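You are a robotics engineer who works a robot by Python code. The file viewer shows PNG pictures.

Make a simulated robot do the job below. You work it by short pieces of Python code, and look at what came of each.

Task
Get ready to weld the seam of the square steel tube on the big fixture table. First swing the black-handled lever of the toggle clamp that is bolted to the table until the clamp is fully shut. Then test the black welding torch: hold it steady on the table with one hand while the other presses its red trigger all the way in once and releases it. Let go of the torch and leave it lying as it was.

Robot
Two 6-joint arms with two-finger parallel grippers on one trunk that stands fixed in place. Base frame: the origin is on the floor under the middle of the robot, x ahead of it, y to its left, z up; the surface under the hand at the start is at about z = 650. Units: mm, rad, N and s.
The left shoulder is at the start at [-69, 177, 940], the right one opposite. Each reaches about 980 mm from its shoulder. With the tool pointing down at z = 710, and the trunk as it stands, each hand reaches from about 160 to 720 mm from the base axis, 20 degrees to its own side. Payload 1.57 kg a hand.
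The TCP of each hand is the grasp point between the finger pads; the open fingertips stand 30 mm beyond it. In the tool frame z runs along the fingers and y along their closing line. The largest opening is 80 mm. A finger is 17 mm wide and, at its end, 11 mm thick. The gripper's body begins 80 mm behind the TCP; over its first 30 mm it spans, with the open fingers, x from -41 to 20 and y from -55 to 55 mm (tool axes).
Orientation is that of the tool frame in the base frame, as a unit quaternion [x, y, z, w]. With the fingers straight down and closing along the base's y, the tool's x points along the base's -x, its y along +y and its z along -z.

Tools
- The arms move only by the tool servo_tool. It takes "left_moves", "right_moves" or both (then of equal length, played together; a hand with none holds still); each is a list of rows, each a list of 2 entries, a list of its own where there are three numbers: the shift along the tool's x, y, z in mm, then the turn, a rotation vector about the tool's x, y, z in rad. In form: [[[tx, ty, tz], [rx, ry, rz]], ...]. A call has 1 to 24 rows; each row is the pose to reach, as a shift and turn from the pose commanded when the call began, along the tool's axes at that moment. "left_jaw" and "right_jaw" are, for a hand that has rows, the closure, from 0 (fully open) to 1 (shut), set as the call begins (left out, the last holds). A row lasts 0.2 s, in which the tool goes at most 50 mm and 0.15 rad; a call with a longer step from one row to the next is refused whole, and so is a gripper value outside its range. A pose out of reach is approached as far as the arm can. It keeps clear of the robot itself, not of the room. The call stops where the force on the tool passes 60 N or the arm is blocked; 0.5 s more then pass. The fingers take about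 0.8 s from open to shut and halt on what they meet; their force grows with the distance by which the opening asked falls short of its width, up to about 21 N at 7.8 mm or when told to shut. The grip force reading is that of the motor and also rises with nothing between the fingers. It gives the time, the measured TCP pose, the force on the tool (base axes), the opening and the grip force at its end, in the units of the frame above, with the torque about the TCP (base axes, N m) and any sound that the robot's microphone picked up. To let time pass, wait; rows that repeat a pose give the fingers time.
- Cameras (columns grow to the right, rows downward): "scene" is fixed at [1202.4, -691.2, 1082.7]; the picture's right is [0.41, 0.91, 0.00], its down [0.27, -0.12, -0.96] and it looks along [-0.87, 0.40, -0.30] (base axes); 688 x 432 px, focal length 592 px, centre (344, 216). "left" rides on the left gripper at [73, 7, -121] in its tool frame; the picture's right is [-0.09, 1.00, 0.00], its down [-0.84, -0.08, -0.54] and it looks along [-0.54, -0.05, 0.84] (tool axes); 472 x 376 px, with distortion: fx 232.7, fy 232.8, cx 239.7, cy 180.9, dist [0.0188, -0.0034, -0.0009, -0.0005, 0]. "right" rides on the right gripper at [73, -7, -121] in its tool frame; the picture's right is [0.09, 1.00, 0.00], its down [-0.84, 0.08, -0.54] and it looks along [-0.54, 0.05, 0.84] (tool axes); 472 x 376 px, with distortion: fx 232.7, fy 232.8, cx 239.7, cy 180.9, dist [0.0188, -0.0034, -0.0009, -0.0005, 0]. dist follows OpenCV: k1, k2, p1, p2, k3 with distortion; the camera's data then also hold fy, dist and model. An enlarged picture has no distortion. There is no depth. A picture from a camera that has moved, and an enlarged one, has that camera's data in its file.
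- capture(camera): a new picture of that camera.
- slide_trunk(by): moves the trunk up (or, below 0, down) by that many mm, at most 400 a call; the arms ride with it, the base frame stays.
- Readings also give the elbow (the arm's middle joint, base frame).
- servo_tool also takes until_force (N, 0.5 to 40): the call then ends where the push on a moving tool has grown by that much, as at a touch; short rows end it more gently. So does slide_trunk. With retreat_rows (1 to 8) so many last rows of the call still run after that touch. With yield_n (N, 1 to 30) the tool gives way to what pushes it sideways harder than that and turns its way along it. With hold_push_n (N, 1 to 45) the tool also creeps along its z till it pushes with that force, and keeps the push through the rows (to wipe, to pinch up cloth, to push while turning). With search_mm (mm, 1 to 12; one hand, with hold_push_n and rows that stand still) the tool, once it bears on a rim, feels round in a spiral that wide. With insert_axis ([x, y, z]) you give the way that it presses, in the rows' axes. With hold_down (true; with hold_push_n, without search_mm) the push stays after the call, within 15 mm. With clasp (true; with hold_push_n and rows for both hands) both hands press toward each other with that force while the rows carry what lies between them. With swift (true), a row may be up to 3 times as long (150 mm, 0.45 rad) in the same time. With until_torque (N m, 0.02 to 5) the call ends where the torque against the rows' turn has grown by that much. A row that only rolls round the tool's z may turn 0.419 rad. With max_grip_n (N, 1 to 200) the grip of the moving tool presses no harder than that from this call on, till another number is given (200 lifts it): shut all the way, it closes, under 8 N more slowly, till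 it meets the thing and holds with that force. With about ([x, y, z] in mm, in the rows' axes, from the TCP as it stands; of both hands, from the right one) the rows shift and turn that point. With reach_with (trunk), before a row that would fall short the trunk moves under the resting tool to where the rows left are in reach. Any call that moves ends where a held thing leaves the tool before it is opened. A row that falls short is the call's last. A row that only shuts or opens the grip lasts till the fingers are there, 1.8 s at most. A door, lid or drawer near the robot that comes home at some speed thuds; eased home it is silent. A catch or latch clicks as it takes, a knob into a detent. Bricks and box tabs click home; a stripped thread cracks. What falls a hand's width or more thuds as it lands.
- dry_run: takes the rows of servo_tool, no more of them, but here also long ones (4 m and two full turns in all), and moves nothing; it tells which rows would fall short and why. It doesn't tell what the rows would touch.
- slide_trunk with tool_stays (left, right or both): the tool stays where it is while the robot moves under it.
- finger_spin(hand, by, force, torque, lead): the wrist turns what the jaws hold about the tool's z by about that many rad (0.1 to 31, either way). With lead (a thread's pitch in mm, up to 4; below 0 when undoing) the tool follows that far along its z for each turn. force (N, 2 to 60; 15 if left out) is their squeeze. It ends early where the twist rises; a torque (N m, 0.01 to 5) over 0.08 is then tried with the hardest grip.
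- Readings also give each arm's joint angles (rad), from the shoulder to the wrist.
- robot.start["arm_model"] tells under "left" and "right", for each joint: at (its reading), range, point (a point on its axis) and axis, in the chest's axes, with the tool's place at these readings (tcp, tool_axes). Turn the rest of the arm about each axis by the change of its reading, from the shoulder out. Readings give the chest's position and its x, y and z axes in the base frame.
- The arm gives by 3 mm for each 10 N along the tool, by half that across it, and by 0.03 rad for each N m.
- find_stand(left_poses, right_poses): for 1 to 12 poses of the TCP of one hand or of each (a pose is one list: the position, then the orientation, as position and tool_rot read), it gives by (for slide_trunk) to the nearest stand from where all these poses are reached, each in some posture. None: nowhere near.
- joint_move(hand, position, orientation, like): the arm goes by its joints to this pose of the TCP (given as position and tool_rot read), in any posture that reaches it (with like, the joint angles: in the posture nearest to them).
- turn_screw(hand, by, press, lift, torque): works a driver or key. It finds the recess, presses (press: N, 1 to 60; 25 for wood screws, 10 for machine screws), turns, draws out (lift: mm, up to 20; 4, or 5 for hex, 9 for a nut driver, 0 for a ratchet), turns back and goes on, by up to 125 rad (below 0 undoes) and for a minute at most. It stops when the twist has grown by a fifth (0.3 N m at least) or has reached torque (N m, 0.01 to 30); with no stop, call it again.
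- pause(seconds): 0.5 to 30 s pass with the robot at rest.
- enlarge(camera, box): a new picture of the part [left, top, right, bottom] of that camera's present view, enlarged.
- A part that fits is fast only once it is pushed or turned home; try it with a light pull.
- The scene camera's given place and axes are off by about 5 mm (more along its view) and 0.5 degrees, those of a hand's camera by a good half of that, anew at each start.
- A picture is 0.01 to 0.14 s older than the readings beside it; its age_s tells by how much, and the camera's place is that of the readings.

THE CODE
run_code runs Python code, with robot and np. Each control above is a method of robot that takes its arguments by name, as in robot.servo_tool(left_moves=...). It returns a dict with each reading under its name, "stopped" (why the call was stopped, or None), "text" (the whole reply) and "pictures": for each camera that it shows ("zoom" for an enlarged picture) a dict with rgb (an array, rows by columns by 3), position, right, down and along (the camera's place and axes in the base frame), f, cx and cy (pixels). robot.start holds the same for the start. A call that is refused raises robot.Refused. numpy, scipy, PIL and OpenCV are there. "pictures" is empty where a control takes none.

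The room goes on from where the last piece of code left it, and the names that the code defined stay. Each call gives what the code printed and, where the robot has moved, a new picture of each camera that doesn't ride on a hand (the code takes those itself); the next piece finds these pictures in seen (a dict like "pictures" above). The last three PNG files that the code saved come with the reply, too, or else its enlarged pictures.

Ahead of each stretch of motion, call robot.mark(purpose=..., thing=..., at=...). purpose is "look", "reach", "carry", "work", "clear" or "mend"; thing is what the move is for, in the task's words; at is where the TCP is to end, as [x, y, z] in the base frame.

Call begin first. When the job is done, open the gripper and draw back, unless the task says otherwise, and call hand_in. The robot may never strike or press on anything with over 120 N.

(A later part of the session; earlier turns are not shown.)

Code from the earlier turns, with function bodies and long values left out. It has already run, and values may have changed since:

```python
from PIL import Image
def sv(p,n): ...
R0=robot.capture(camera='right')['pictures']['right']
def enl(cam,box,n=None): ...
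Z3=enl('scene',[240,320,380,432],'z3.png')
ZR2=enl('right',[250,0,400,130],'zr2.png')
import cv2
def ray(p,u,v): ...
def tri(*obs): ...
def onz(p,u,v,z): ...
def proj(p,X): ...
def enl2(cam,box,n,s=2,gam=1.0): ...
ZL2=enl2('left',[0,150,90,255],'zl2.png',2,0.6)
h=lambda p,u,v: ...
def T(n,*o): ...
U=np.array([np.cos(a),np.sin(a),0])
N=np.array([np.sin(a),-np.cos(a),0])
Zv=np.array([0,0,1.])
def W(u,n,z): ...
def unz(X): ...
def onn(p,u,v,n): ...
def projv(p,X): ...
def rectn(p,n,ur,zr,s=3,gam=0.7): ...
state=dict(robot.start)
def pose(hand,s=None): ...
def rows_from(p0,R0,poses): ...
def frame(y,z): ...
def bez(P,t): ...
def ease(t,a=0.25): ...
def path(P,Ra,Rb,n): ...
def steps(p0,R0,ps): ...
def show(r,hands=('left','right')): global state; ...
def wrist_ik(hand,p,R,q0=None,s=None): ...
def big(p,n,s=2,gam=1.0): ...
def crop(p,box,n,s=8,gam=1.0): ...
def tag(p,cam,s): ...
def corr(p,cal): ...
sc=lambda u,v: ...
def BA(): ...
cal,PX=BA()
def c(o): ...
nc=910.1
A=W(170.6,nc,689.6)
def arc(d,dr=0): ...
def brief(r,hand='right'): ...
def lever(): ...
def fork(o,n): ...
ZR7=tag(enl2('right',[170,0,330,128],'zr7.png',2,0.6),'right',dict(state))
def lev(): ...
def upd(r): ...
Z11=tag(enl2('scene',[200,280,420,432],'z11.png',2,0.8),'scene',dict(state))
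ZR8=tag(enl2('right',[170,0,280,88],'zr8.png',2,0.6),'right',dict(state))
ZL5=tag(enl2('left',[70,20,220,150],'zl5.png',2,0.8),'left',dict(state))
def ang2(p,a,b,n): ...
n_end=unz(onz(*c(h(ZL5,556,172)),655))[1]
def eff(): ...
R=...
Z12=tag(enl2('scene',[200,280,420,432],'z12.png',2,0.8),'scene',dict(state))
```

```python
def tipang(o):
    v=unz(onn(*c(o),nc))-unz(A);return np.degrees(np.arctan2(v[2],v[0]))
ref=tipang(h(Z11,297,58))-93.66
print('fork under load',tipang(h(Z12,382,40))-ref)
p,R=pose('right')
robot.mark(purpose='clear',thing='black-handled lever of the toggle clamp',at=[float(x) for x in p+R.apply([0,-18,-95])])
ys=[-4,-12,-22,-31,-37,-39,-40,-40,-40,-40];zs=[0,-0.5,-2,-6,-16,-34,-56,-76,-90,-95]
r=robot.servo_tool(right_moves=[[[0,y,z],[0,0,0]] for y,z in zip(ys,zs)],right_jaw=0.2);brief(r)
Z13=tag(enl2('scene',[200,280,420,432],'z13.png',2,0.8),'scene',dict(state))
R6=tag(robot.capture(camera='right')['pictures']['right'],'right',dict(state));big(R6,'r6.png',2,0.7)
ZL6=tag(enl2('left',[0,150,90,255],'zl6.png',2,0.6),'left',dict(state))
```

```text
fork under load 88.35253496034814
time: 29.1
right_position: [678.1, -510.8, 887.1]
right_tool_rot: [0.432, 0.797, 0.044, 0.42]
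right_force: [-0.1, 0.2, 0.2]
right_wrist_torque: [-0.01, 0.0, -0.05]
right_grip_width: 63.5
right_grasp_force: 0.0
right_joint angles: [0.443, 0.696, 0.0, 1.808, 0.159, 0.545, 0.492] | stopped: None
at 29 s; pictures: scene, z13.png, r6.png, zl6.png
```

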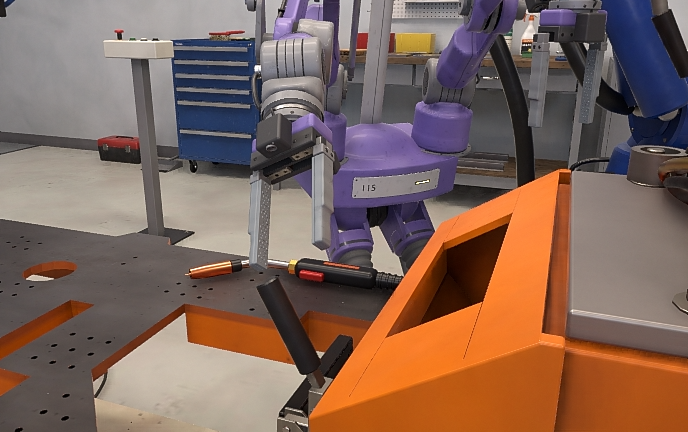

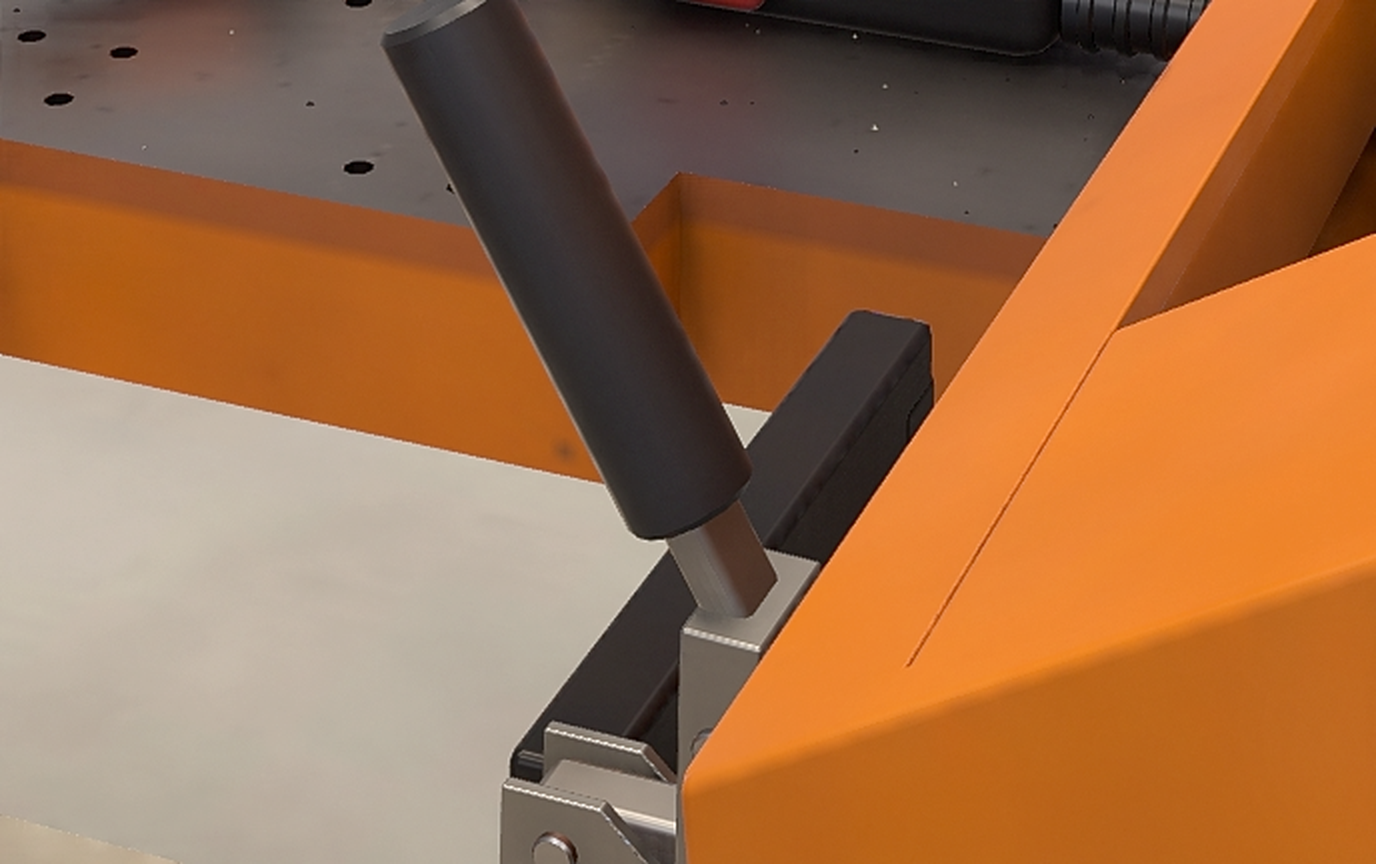

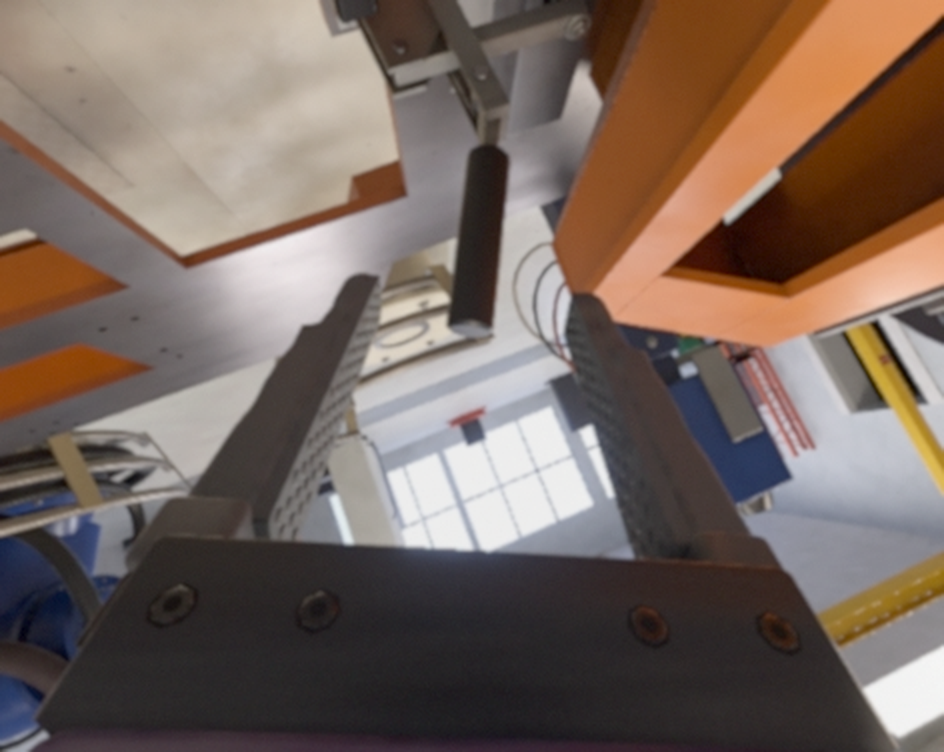

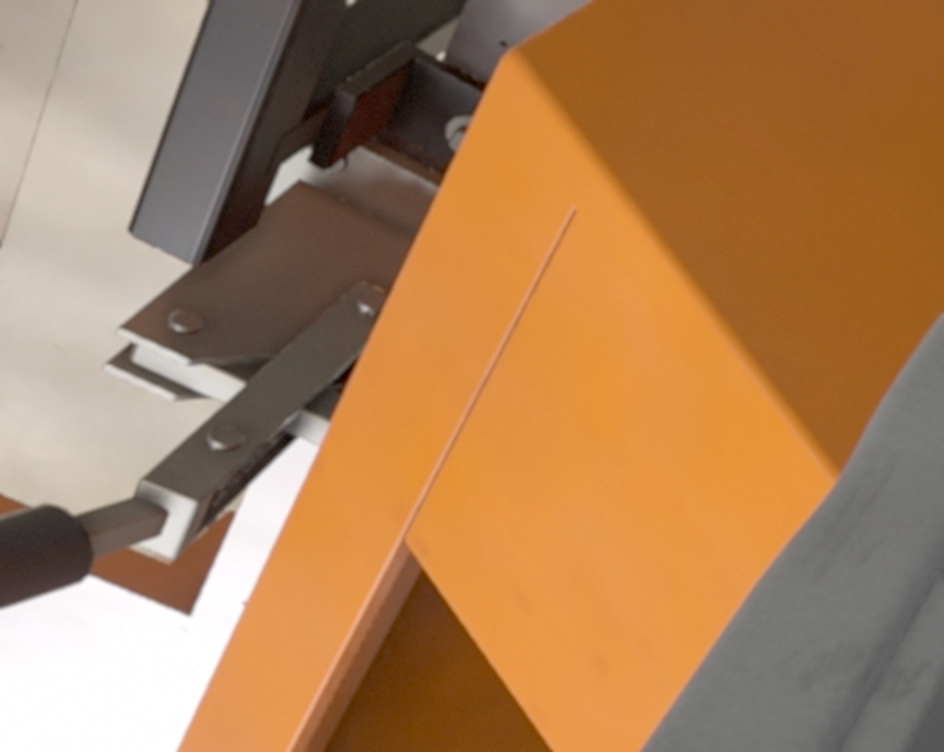

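```python
print('fork',fork(h(ZL6,226,436),895.6))
Z14=tag(enl2('scene',[280,235,395,307],'z14.png',2,0.7),'scene',dict(state))
def rectz(p,z,ur,nr,s=4,gam=0.7):
    uu,nn=np.meshgrid(np.arange(ur[0],ur[1],1/s),np.arange(nr[0],nr[1],1/s))
    X=uu[...,None]*U+nn[...,None]*N+z*Zv
    mx,my=projv(p,X);im=cv2.remap(p['rgb'],mx,my,cv2.INTER_CUBIC)
    im=(255*(im/255.)**gam).astype(np.uint8)
    for u in range(int(np.ceil(ur[0]/20)*20),int(ur[1]),20):
        x=int((u-ur[0])*s);cv2.putText(im,str(u),(x-10,12),0,0.35,(0,255,0),1)
        for n in range(int(np.ceil(nr[0]/20)*20),int(nr[1]),20): cv2.circle(im,(x,int((n-nr[0])*s)),1,(0,255,0),-1)
    for n in range(int(np.ceil(nr[0]/20)*20),int(nr[1]),20):
        cv2.putText(im,str(n),(0,int((n-nr[0])*s)+4),0,0.35,(0,255,0),1)
    return im
Image.fromarray(np.vstack([rectz(corr(ZR2,cal),667,(-100,140),(400,500),5),rectn(corr(Z14,cal),450,(-100,140),(630,710),5)])).save('a.png')
Image.fromarray(rectz(corr(R0,cal),650,(-350,400),(300,900),1.5)).save('b.png')
```

```text
fork (array([  2.965, -14.5  ,  61.129]), np.float64(87.22265291415899))
at 29 s; pictures: z14.png, a.png, b.png
```

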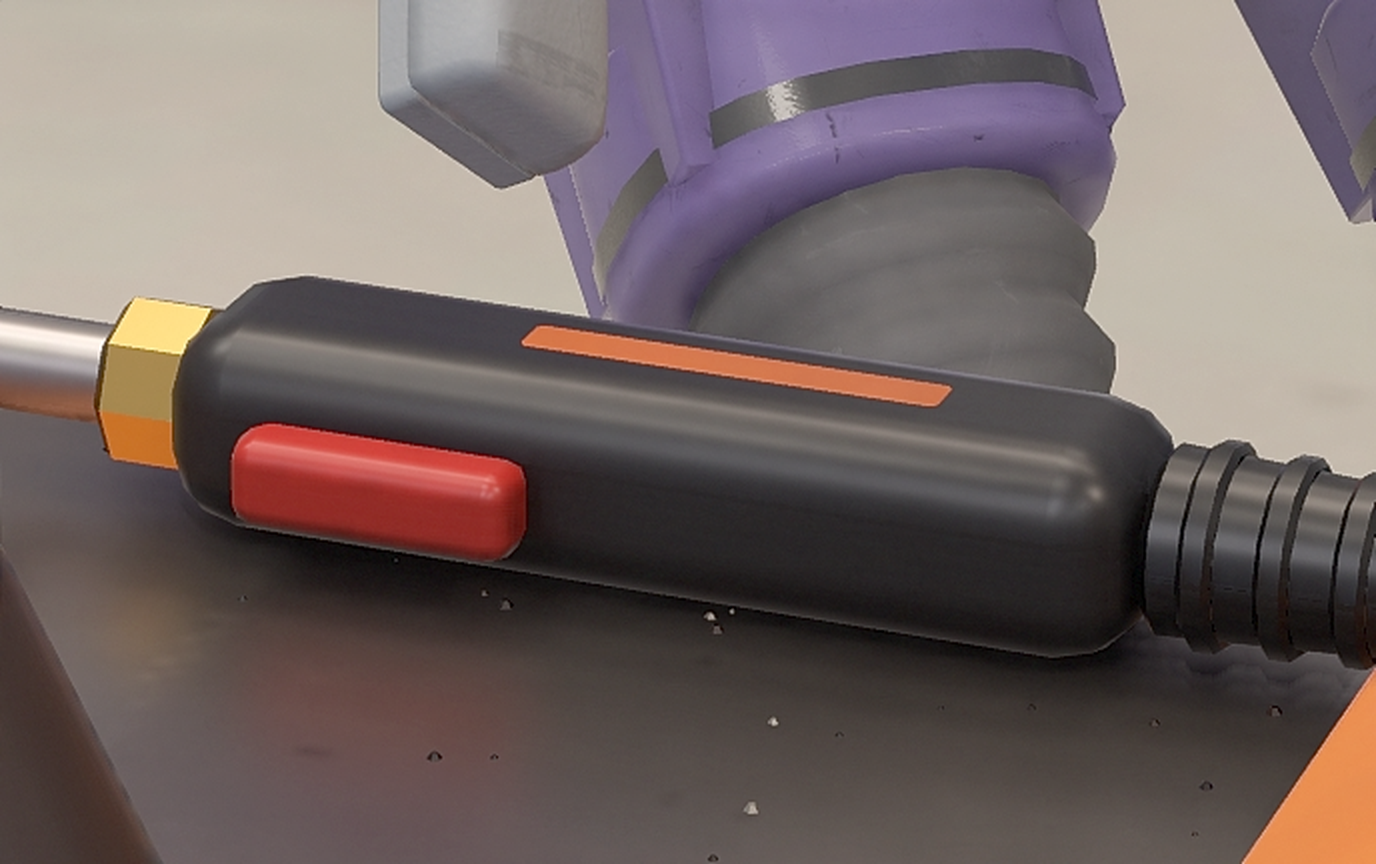

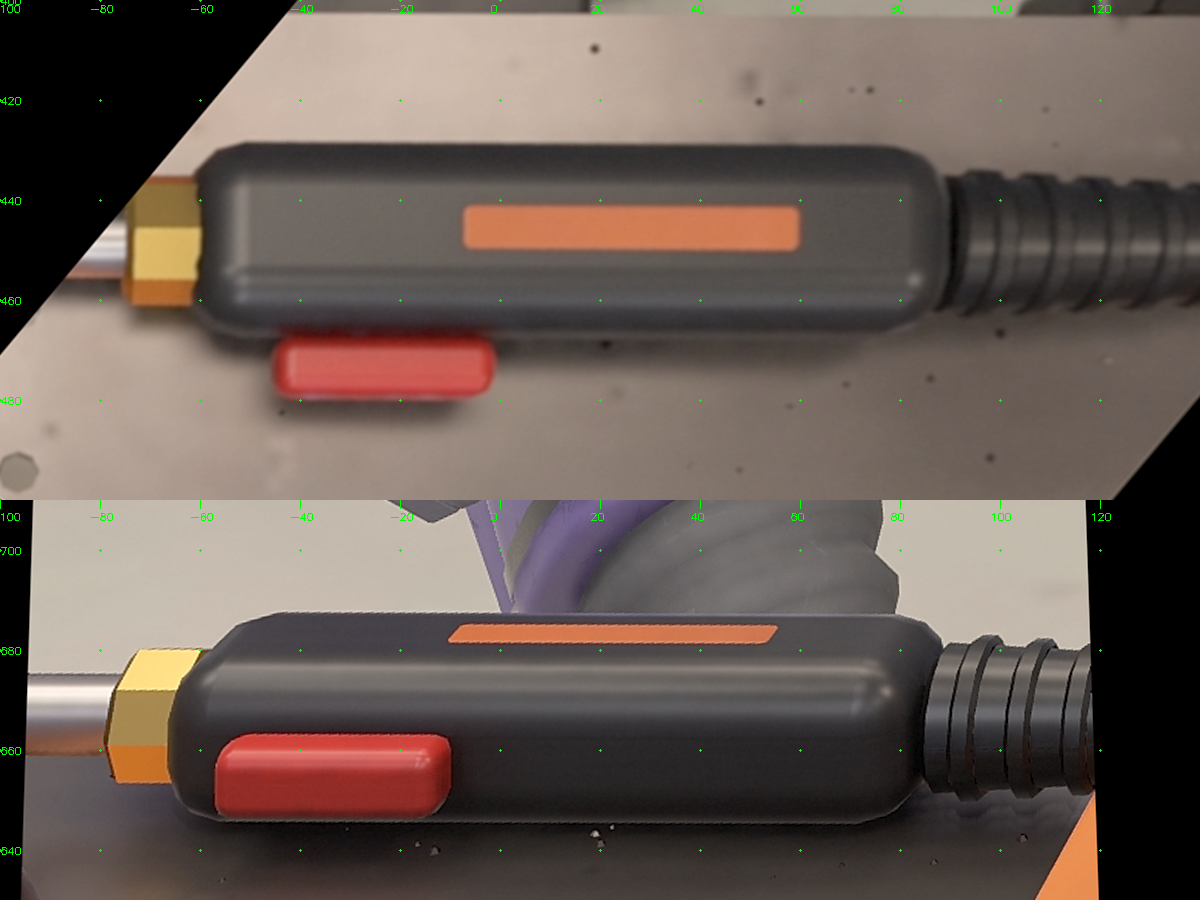

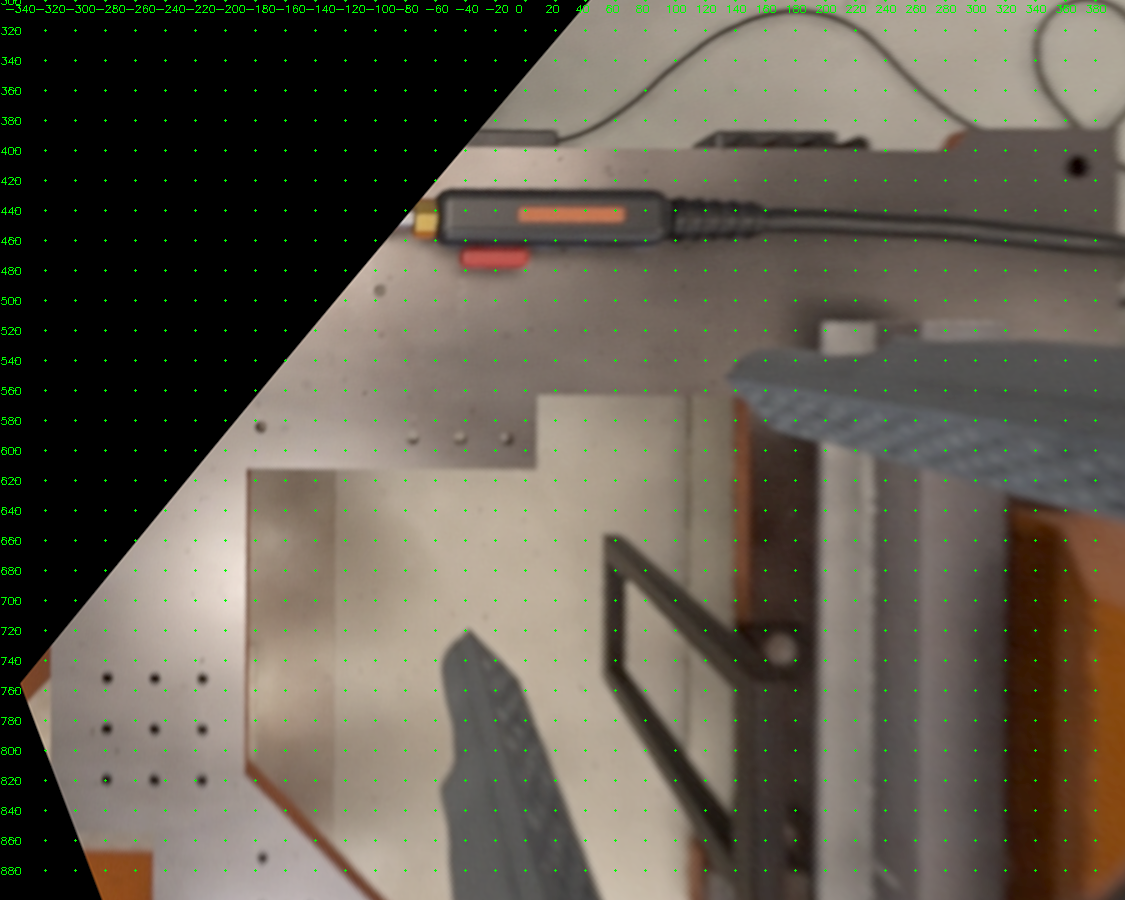

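```python
al=np.radians(28);zL=-Zv*np.cos(al)-U*np.sin(al);RL=frame(-N,zL)
print('left x',unz(RL.apply([1,0,0])))
def left_grip(u=28,n=448,ztip=658.5):
    cpt=W(u,n,666);tipc=cpt+zL*(666-ztip)/np.cos(al);return tipc-zL*30
GL=left_grip()
zR=-Zv+U*np.tan(np.radians(20))-N*np.tan(np.radians(8));zR/=np.linalg.norm(zR);RR=frame(-N,zR)
print('right x',unz(RR.apply([1,0,0])))
def right_at(n,u=-23.5,z=661.5): return W(u,n,z)-RR.apply([0,11,30])
preL=GL-zL*75;preR=right_at(492)-zR*65
pL,RL0=pose('left');pR,RR0=pose('right')
psL=path([pL,preL-zL*110,preL],RL0,RL,18)
psR=path([pR,preR-zR*110+N*40,preR],RR0,RR,18)
print(steps(pL,RL0,psL),steps(pR,RR0,psR))
qL=qR=None
for (a_,Ra),(b_,Rb) in zip(psL+[(GL,RL)],psR+[(right_at(470),RR)]):
    qL,q1,rl,wl=wrist_ik('left',a_,Ra,qL);qR,q2,rr,wr=wrist_ik('right',b_,Rb,qR)
    print(unz(a_).round(),qL.round(2),unz(wl).round(),'|',unz(b_).round(),qR.round(2),unz(wr).round(),round(np.linalg.norm(wl-wr)))
print(robot.dry_run(left_moves=rows_from(pL,RL0,psL+[(GL,RL),(GL,RL)]),right_moves=rows_from(pR,RR0,psR+[(right_at(488),RR),(right_at(465),RR)]))['text'])
```

```text
left x [-0.883  0.     0.469]
right x [-0.94  -0.    -0.342]
(np.float64(33.54541399497607), 0.06856238900668458) (np.float64(41.809592809589105), 0.1351065406507719)
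[347. 466. 975.] [-0.07  1.41  0.42] [ 348.  467. 1195.] | [108. 837. 887.] [0.18 0.55 0.46] [  43.  682. 1028.] 409
[336. 465. 969.] [-0.06  1.42  0.45] [ 340.  467. 1189.] | [ 98. 824. 885.] [0.25 0.56 0.35] [  29.  672. 1028.] 406
[318. 464. 959.] [-0.05  1.44  0.5 ] [ 326.  467. 1178.] | [ 82. 803. 881.] [0.36 0.6  0.19] [   6.  656. 1027.] 402
[294. 462. 944.] [-0.03  1.46  0.56] [ 308.  467. 1164.] | [ 62. 774. 876.] [ 0.48  0.66 -0.02] [ -24.  636. 1025.] 397
[266. 460. 926.] [0.   1.48 0.64] [ 287.  467. 1145.] | [ 38. 740. 870.] [ 0.59  0.74 -0.24] [ -57.  614. 1023.] 394
[239. 458. 908.] [0.03 1.49 0.73] [ 268.  466. 1126.] | [ 16. 707. 862.] [ 0.67  0.84 -0.43] [ -87.  595. 1020.] 393
[213. 456. 891.] [0.07 1.51 0.8 ] [ 251.  466. 1107.] | [ -2. 677. 854.] [ 0.71  0.95 -0.6 ] [-113.  579. 1017.] 391
[190. 454. 873.] [0.1  1.52 0.88] [ 235.  465. 1088.] | [-19. 649. 844.] [ 0.73  1.05 -0.75] [-133.  567. 1013.] 390
[169. 453. 856.] [0.13 1.52 0.95] [ 222.  463. 1070.] | [-32. 624. 834.] [ 0.73  1.14 -0.88] [-149.  557. 1009.] 387
[149. 451. 840.] [0.17 1.53 1.03] [ 210.  462. 1051.] | [-43. 601. 824.] [ 0.72  1.23 -1.  ] [-160.  550. 1003.] 383
[131. 450. 824.] [0.21 1.53 1.09] [ 200.  460. 1032.] | [-52. 581. 813.] [ 0.69  1.31 -1.11] [-166.  545.  997.] 377
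[115. 449. 808.] [0.24 1.53 1.16] [ 192.  458. 1014.] | [-57. 562. 800.] [ 0.66  1.38 -1.22] [-167.  542.  990.] 369
[102. 449. 792.] [0.28 1.53 1.22] [186. 456. 995.] | [-60. 547. 788.] [ 0.61  1.44 -1.31] [-163.  541.  982.] 359
[ 90. 448. 777.] [0.32 1.52 1.28] [181. 453. 978.] | [-61. 533. 774.] [ 0.57  1.48 -1.4 ] [-155.  541.  973.] 348
[ 82. 448. 766.] [0.35 1.52 1.32] [178. 451. 963.] | [-59. 525. 763.] [ 0.52  1.52 -1.47] [-146.  542.  965.] 337
[ 77. 448. 758.] [0.37 1.52 1.35] [177. 449. 953.] | [-57. 519. 755.] [ 0.49  1.54 -1.51] [-137.  543.  959.] 328
[ 74. 448. 753.] [0.38 1.51 1.37] [177. 448. 947.] | [-56. 516. 750.] [ 0.47  1.55 -1.54] [-132.  544.  955.] 323
[ 73. 448. 751.] [0.38 1.51 1.38] [177. 448. 945.] | [-55. 515. 749.] [ 0.47  1.55 -1.54] [-130.  544.  954.] 321
[ 38. 448. 685.] [0.38 1.5  1.42] [141. 448. 879.] | [-33. 485. 688.] [ 0.46  1.52 -1.48] [-108.  514.  893.] 258
every row is in reach
at 29 s; pictures: scene
```

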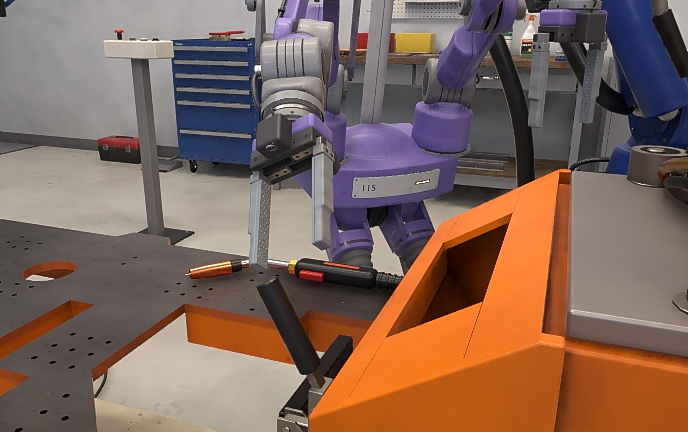

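```python
zR=-Zv+U*np.tan(np.radians(24))-N*np.tan(np.radians(6));zR/=np.linalg.norm(zR);RR=frame(np.cross(zR,-N),zR)
print('right x',unz(RR.apply([1,0,0])),'y',unz(RR.apply([0,1,0])))
def right_at(n,u=-23.5,z=661.5): return W(u,n,z)-RR.apply([8.5,0,30])
preR=right_at(492)-zR*65
psL=path([pL,preL-zL*110,preL],RL0,RL,17)
psR=path([pR,preR-zR*100+N*50+U*20,preR],RR0,RR,17)
print(steps(pL,RL0,psL),steps(pR,RR0,psR))
d=robot.dry_run(left_moves=rows_from(pL,RL0,psL+[(GL,RL),(GL,RL)]),right_moves=rows_from(pR,RR0,psR+[(right_at(488),RR),(right_at(465),RR)]))['text'];print(d)
if 'every row is in reach' in d:
    robot.mark(purpose='reach',thing='black welding torch',at=[float(x) for x in GL])
    r=robot.servo_tool(left_moves=rows_from(pL,RL0,psL),right_moves=rows_from(pR,RR0,psR),left_jaw=0.25,right_jaw=1.0);brief(r,'both')
    cmdL=psL[-1];cmdR=psR[-1]
    print(unz(pose('left')[0]-cmdL[0]),unz(pose('right')[0]-cmdR[0]))
    L2=tag(robot.capture(camera='left')['pictures']['left'],'left',dict(state));big(L2,'l2.png',2,0.8)
    R7=tag(robot.capture(camera='right')['pictures']['right'],'right',dict(state));big(R7,'r7.png',2,0.8)
    Image.fromarray(np.vstack([rectz(corr(L2,cal),668,(-100,140),(410,500),5),rectz(corr(R7,cal),668,(-100,140),(410,500),5)])).save('a.png')
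```

```text
right x [-0.039 -0.995  0.087] y [ 0.914 -0.     0.407]
(np.float64(35.779455129803544), 0.07259547071296019) (np.float64(44.29519158121673), 0.06946129350315994)
every row is in reach
time: 32.9
left_position: [370.9, -263.0, 751.3]
left_tool_rot: [-0.375, 0.895, -0.094, -0.222]
left_force: [1.0, -0.8, -0.3]
left_wrist_torque: [0.0, 0.02, -0.02]
left_grip_width: 60.0
left_grasp_force: 0.1
left_joint angles: [-0.628, 0.785, 0.0, 2.059, 0.379, 1.513, 1.379]
right_position: [321.5, -400.5, 747.7]
right_tool_rot: [0.36, 0.909, 0.208, 0.037]
right_force: [0.3, 0.5, -0.2]
right_wrist_torque: [-0.04, 0.01, 0.03]
right_grip_width: 0.0
right_grasp_force: 16.3
right_joint angles: [0.731, 0.445, 0.0, 2.442, 0.536, 1.531, -0.021] | stopped: None
[-0.924  0.884  0.091] [1.318 0.483 0.553]
at 33 s; pictures: scene, l2.png, r7.png, a.png
```

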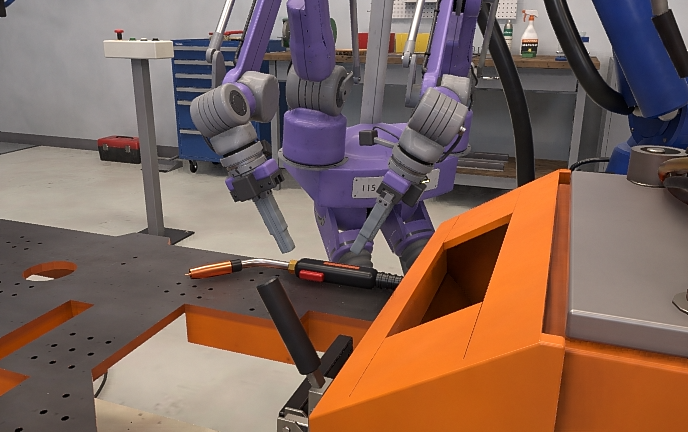

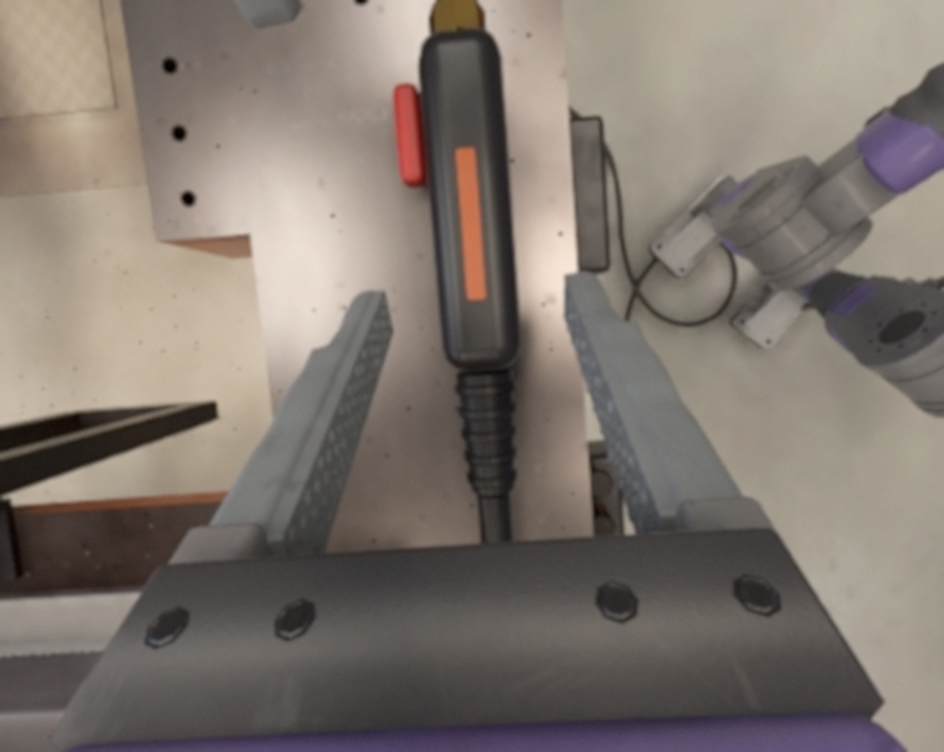

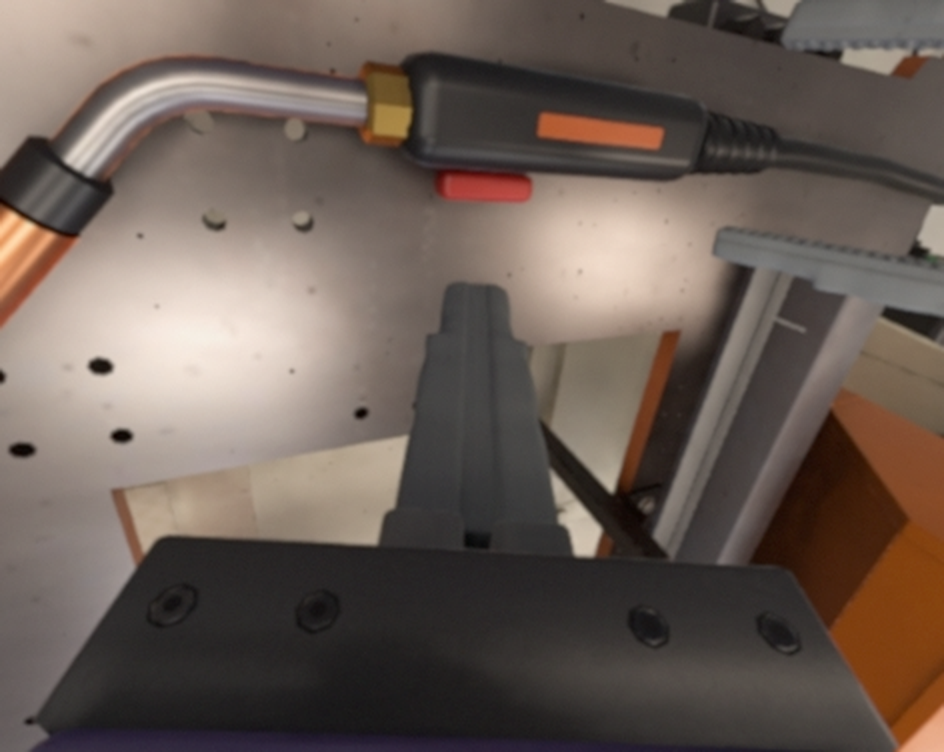

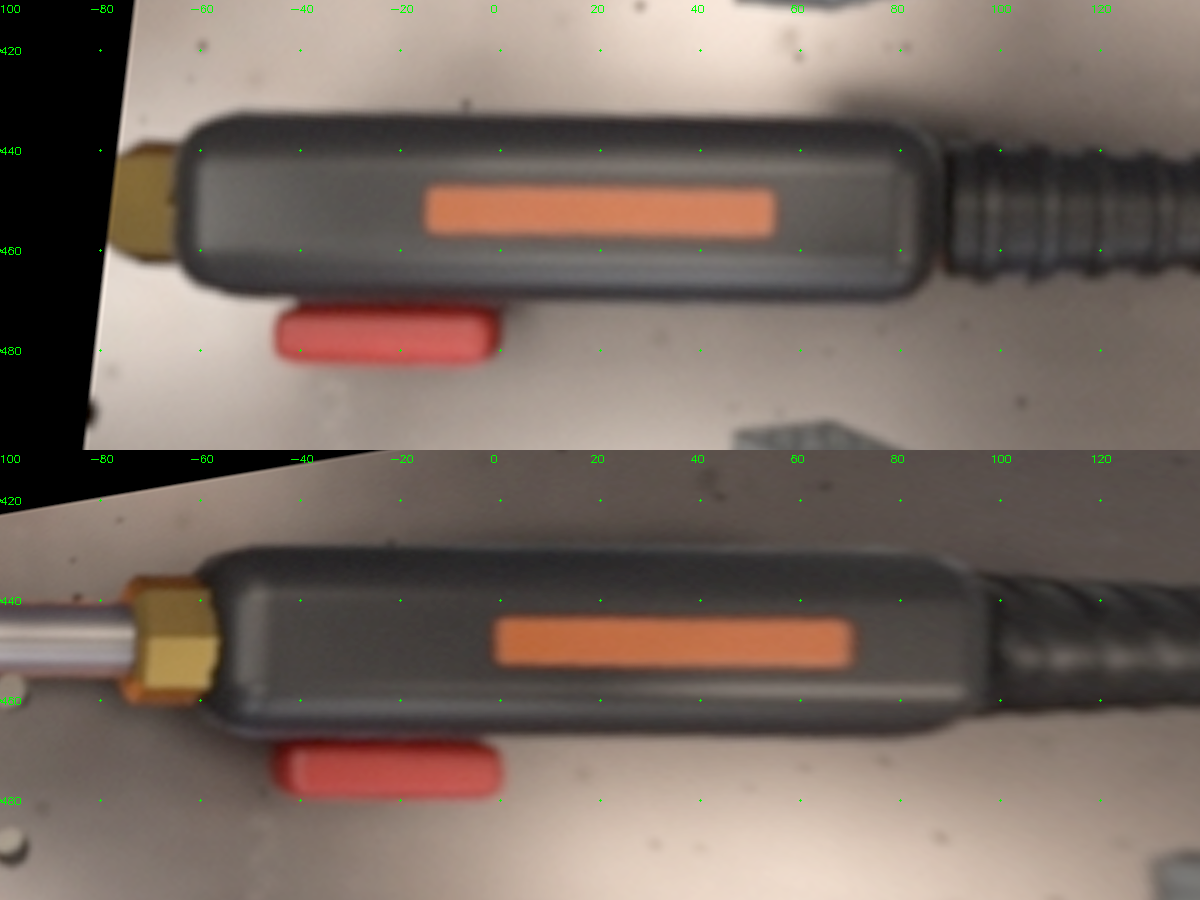

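```python
GL=left_grip(29,450.8,659)
nR=488;PR=right_at(nR,u=-23,z=661)
psL=path([cmdL[0],GL-zL*35,GL],RL,RL,6);psR=path([cmdR[0],PR-zR*30+N*3,PR],RR,RR,6)
robot.mark(purpose='reach',thing='black welding torch',at=[float(x) for x in GL])
r=robot.servo_tool(left_moves=rows_from(*cmdL,psL),right_moves=rows_from(*cmdR,psR));brief(r,'both')
cmdL=psL[-1];cmdR=psR[-1]
print(unz(pose('left')[0]),unz(pose('left')[0]-cmdL[0]),unz(pose('right')[0]-cmdR[0]))
def look():
    a_=tag(robot.enlarge(camera='left',box=[140,20,320,200])['pictures']['zoom'],'left',dict(state))
    b_=tag(robot.enlarge(camera='right',box=[160,50,400,200])['pictures']['zoom'],'right',dict(state))
    Image.fromarray(np.vstack([rectz(corr(a_,cal),668,(-80,100),(405,500),5),rectz(corr(b_,cal),668,(-80,100),(405,500),5)])).save('a.png')
    s_=tag(enl2('scene',[270,225,400,307],'zs.png',2,0.7),'scene',dict(state))
    return a_,b_,s_
V0=look()
```

```text
time: 34.5
left_position: [349.6, -288.2, 683.2]
left_tool_rot: [-0.374, 0.896, -0.093, -0.222]
left_force: [-0.4, -0.1, 1.0]
left_wrist_torque: [0.02, -0.03, -0.05]
left_grip_width: 60.0
left_grasp_force: 0.0
left_joint angles: [-0.67, 0.92, 0.0, 2.194, 0.377, 1.497, 1.417]
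right_position: [332.3, -372.1, 688.7]
right_tool_rot: [0.359, 0.909, 0.209, 0.036]
right_force: [-0.3, 0.1, 0.3]
right_wrist_torque: [-0.01, 0.01, 0.01]
right_grip_width: 0.0
right_grasp_force: 16.8
right_joint angles: [0.653, 0.59, 0.0, 2.616, 0.532, 1.491, 0.045] | stopped: None
[ 39.479 451.354 683.2  ] [ 0.117  0.554 -2.288] [ 2.327 -1.507  1.161]
at 35 s; pictures: scene, a.png, zs.png
```

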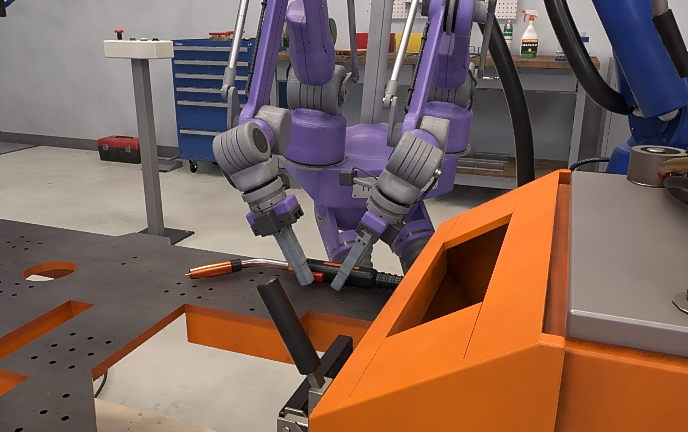

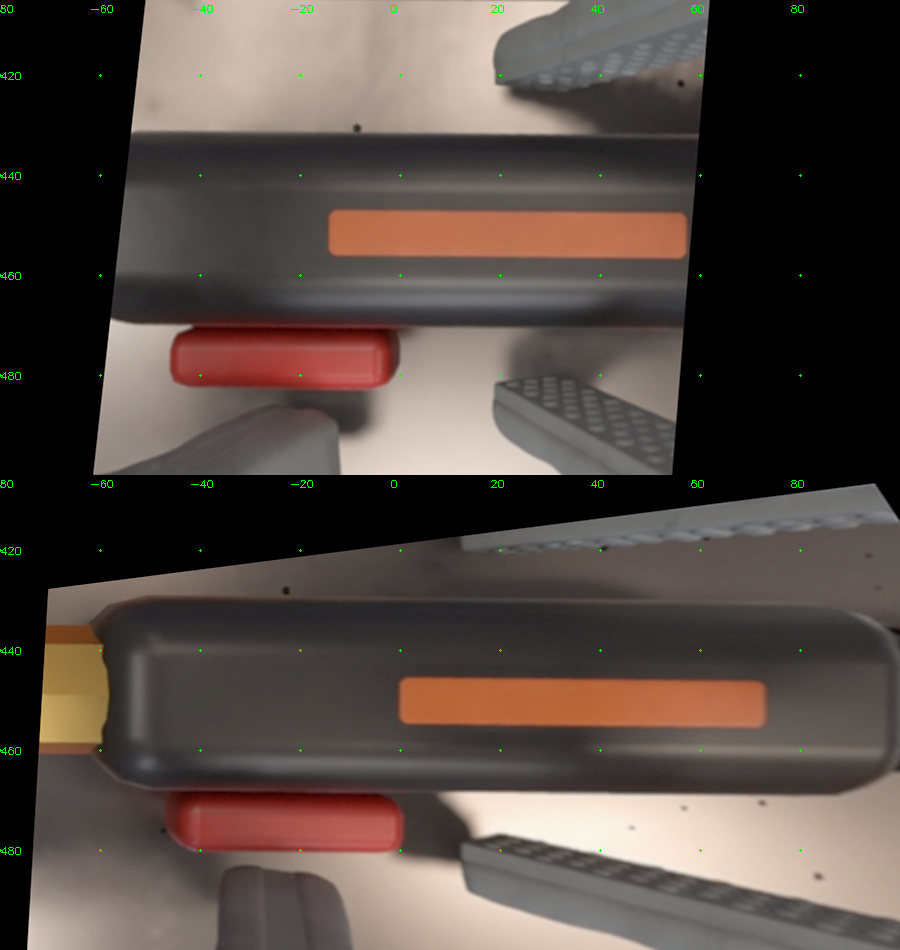

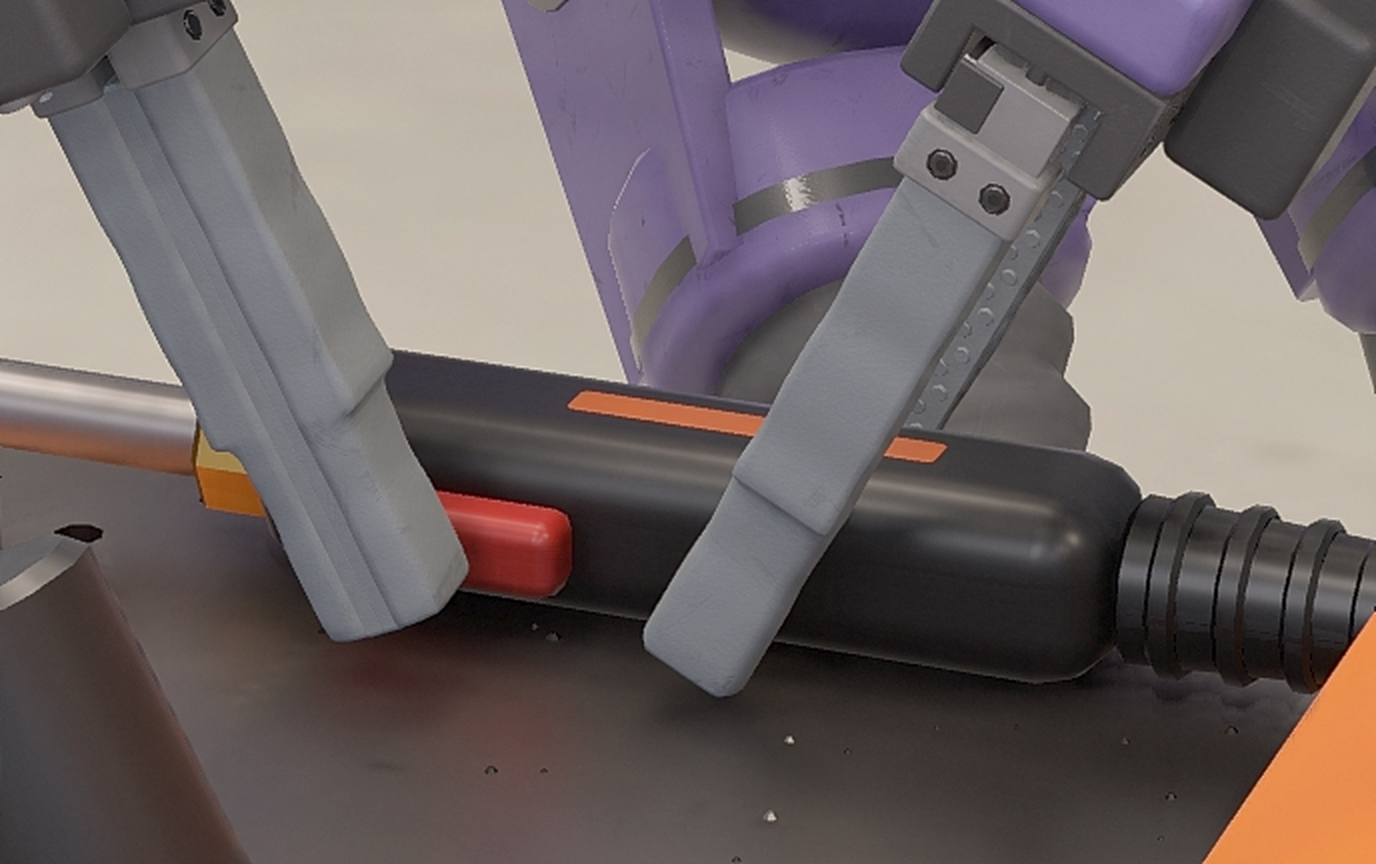

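```python
robot.mark(purpose='work',thing='black welding torch',at=[float(x) for x in GL])
r=robot.servo_tool(left_moves=[[[0,0,0],[0,0,0]]],left_jaw=1.0);brief(r,'left')
n0R=unz(pose('right')[0]);n0L=unz(pose('left')[0])
def rep(r):
    upd(r)
    print('dR',unz(pose('right')[0])-n0R,'dL',unz(pose('left')[0])-n0L,'FR',unz(np.array(state['right_force'])),'FL',unz(np.array(state['left_force'])),'w',state['left_grip_width'],r['stopped'],[l for l in r['text'].split('\n') if not l.startswith(('left','right','chest','trunk','time'))])
if 30<state['left_grip_width']<42:
    PR=right_at(474.5,u=-24,z=660.3)
    robot.mark(purpose='work',thing='red trigger of the torch',at=[float(x) for x in PR])
    ps=path([cmdR[0],PR],RR,RR,5)
    r=robot.servo_tool(right_moves=rows_from(*cmdR,ps));rep(r);cmdR=ps[-1]
V1=look()
```

```text
time: 35.5
left_position: [349.6, -287.8, 683.3]
left_tool_rot: [-0.374, 0.896, -0.093, -0.222]
left_force: [0.3, 1.5, -0.1]
left_mean force: [-0.21, 0.1, 0.1]
left_wrist_torque: [-0.02, 0.01, -0.04]
left_grip_width: 38.1
left_grasp_force: 21.1
left_joint angles: [-0.67, 0.92, 0.0, 2.194, 0.377, 1.499, 1.417] | stopped: None
dR [ -1.736 -11.754  -0.8  ] dL [-1.407 -0.861  0.7  ] FR [-0.765  6.64   0.4  ] FL [ 0.881 -3.669  1.4  ] w 38.1 None ['heard: click']
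at 37 s; pictures: scene, a.png, zs.png
```

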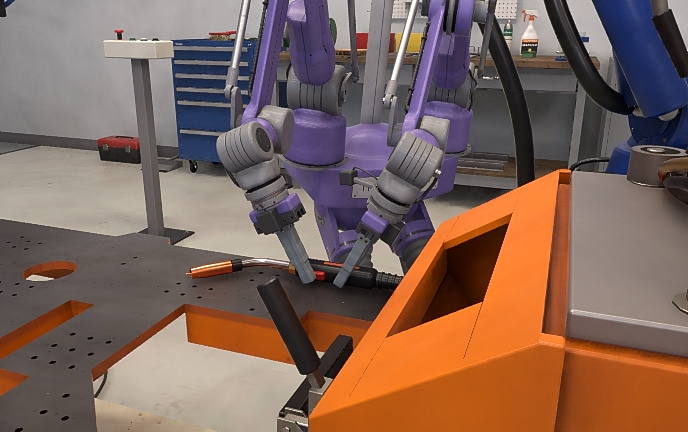

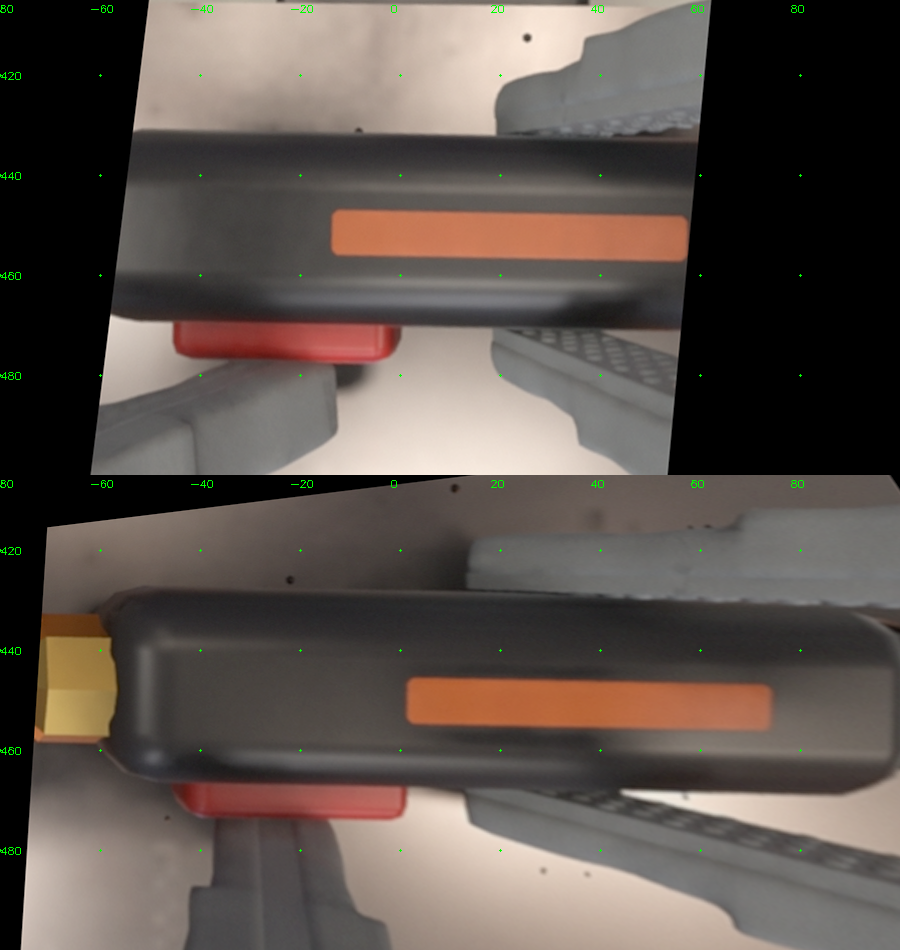

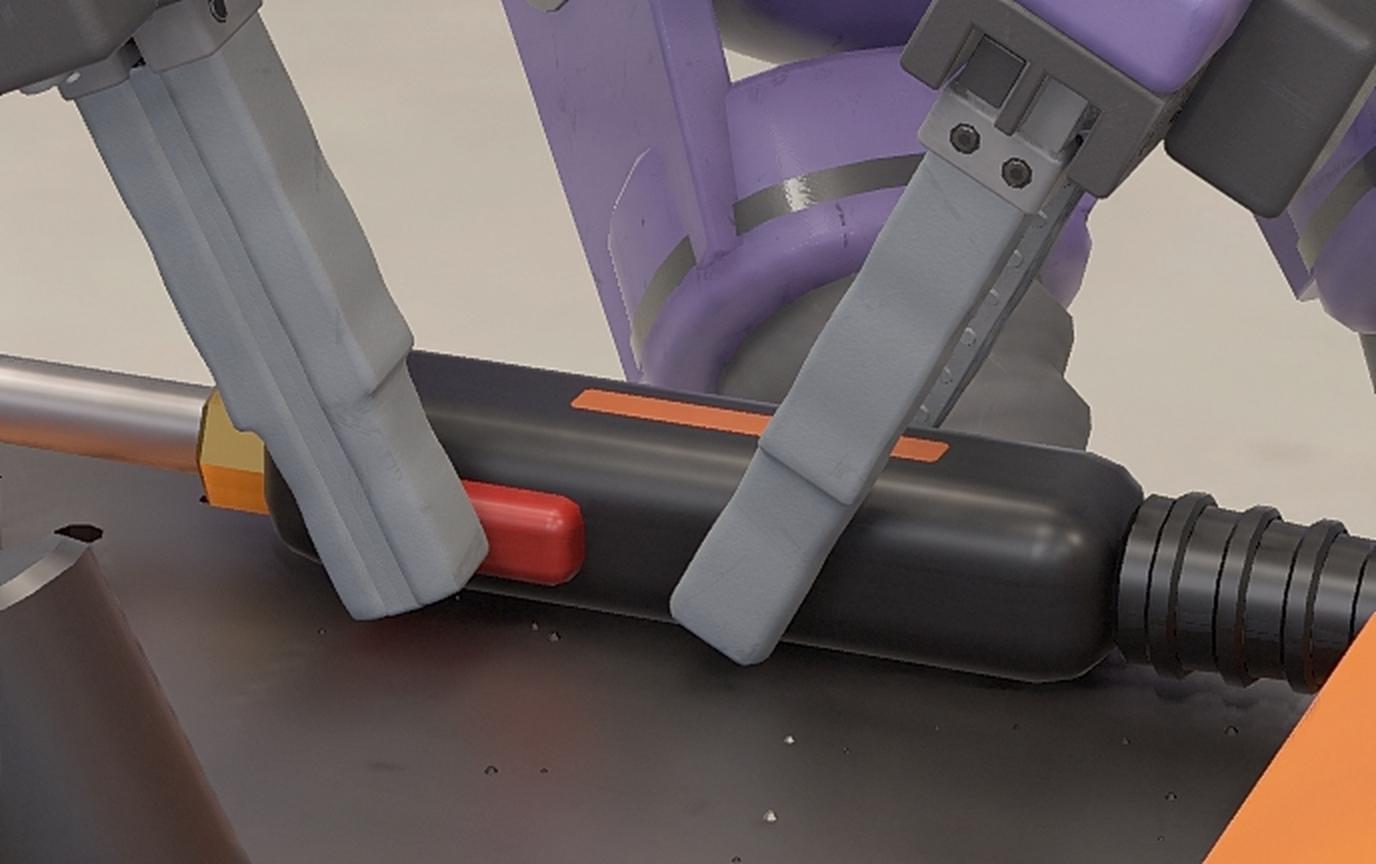

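```python
def protr(V):
    out=[]
    for p in V[:2]:
        im=rectz(corr(p,cal),668,(-9.5,-4.5),(461,490),10,1.0).astype(float)
        red=(im[...,0]>1.6*im[...,1])&(im[...,0]>1.6*im[...,2])&(im[...,0]>45)
        out.append(np.median(red.sum(0)[25:])/10)
    return out
print(protr(V0),protr(V1))
PR=right_at(471.5,u=-24,z=660.3)
robot.mark(purpose='work',thing='red trigger of the torch',at=[float(x) for x in PR])
ps=path([cmdR[0],PR],RR,RR,2)
r=robot.servo_tool(right_moves=rows_from(*cmdR,ps));rep(r);cmdR=ps[-1]
V2=look();print(protr(V2))
```

```text
[np.float64(12.5), np.float64(12.0)] [np.float64(8.3), np.float64(7.4)]
dR [ -0.808 -12.806  -1.4  ] dL [-1.33  -1.497  0.7  ] FR [0.137 8.558 0.   ] FL [ 1.408 -7.413  0.3  ] w 38.1 None []
[np.float64(8.2), np.float64(7.5)]
at 38 s; pictures: scene, a.png, zs.png
```

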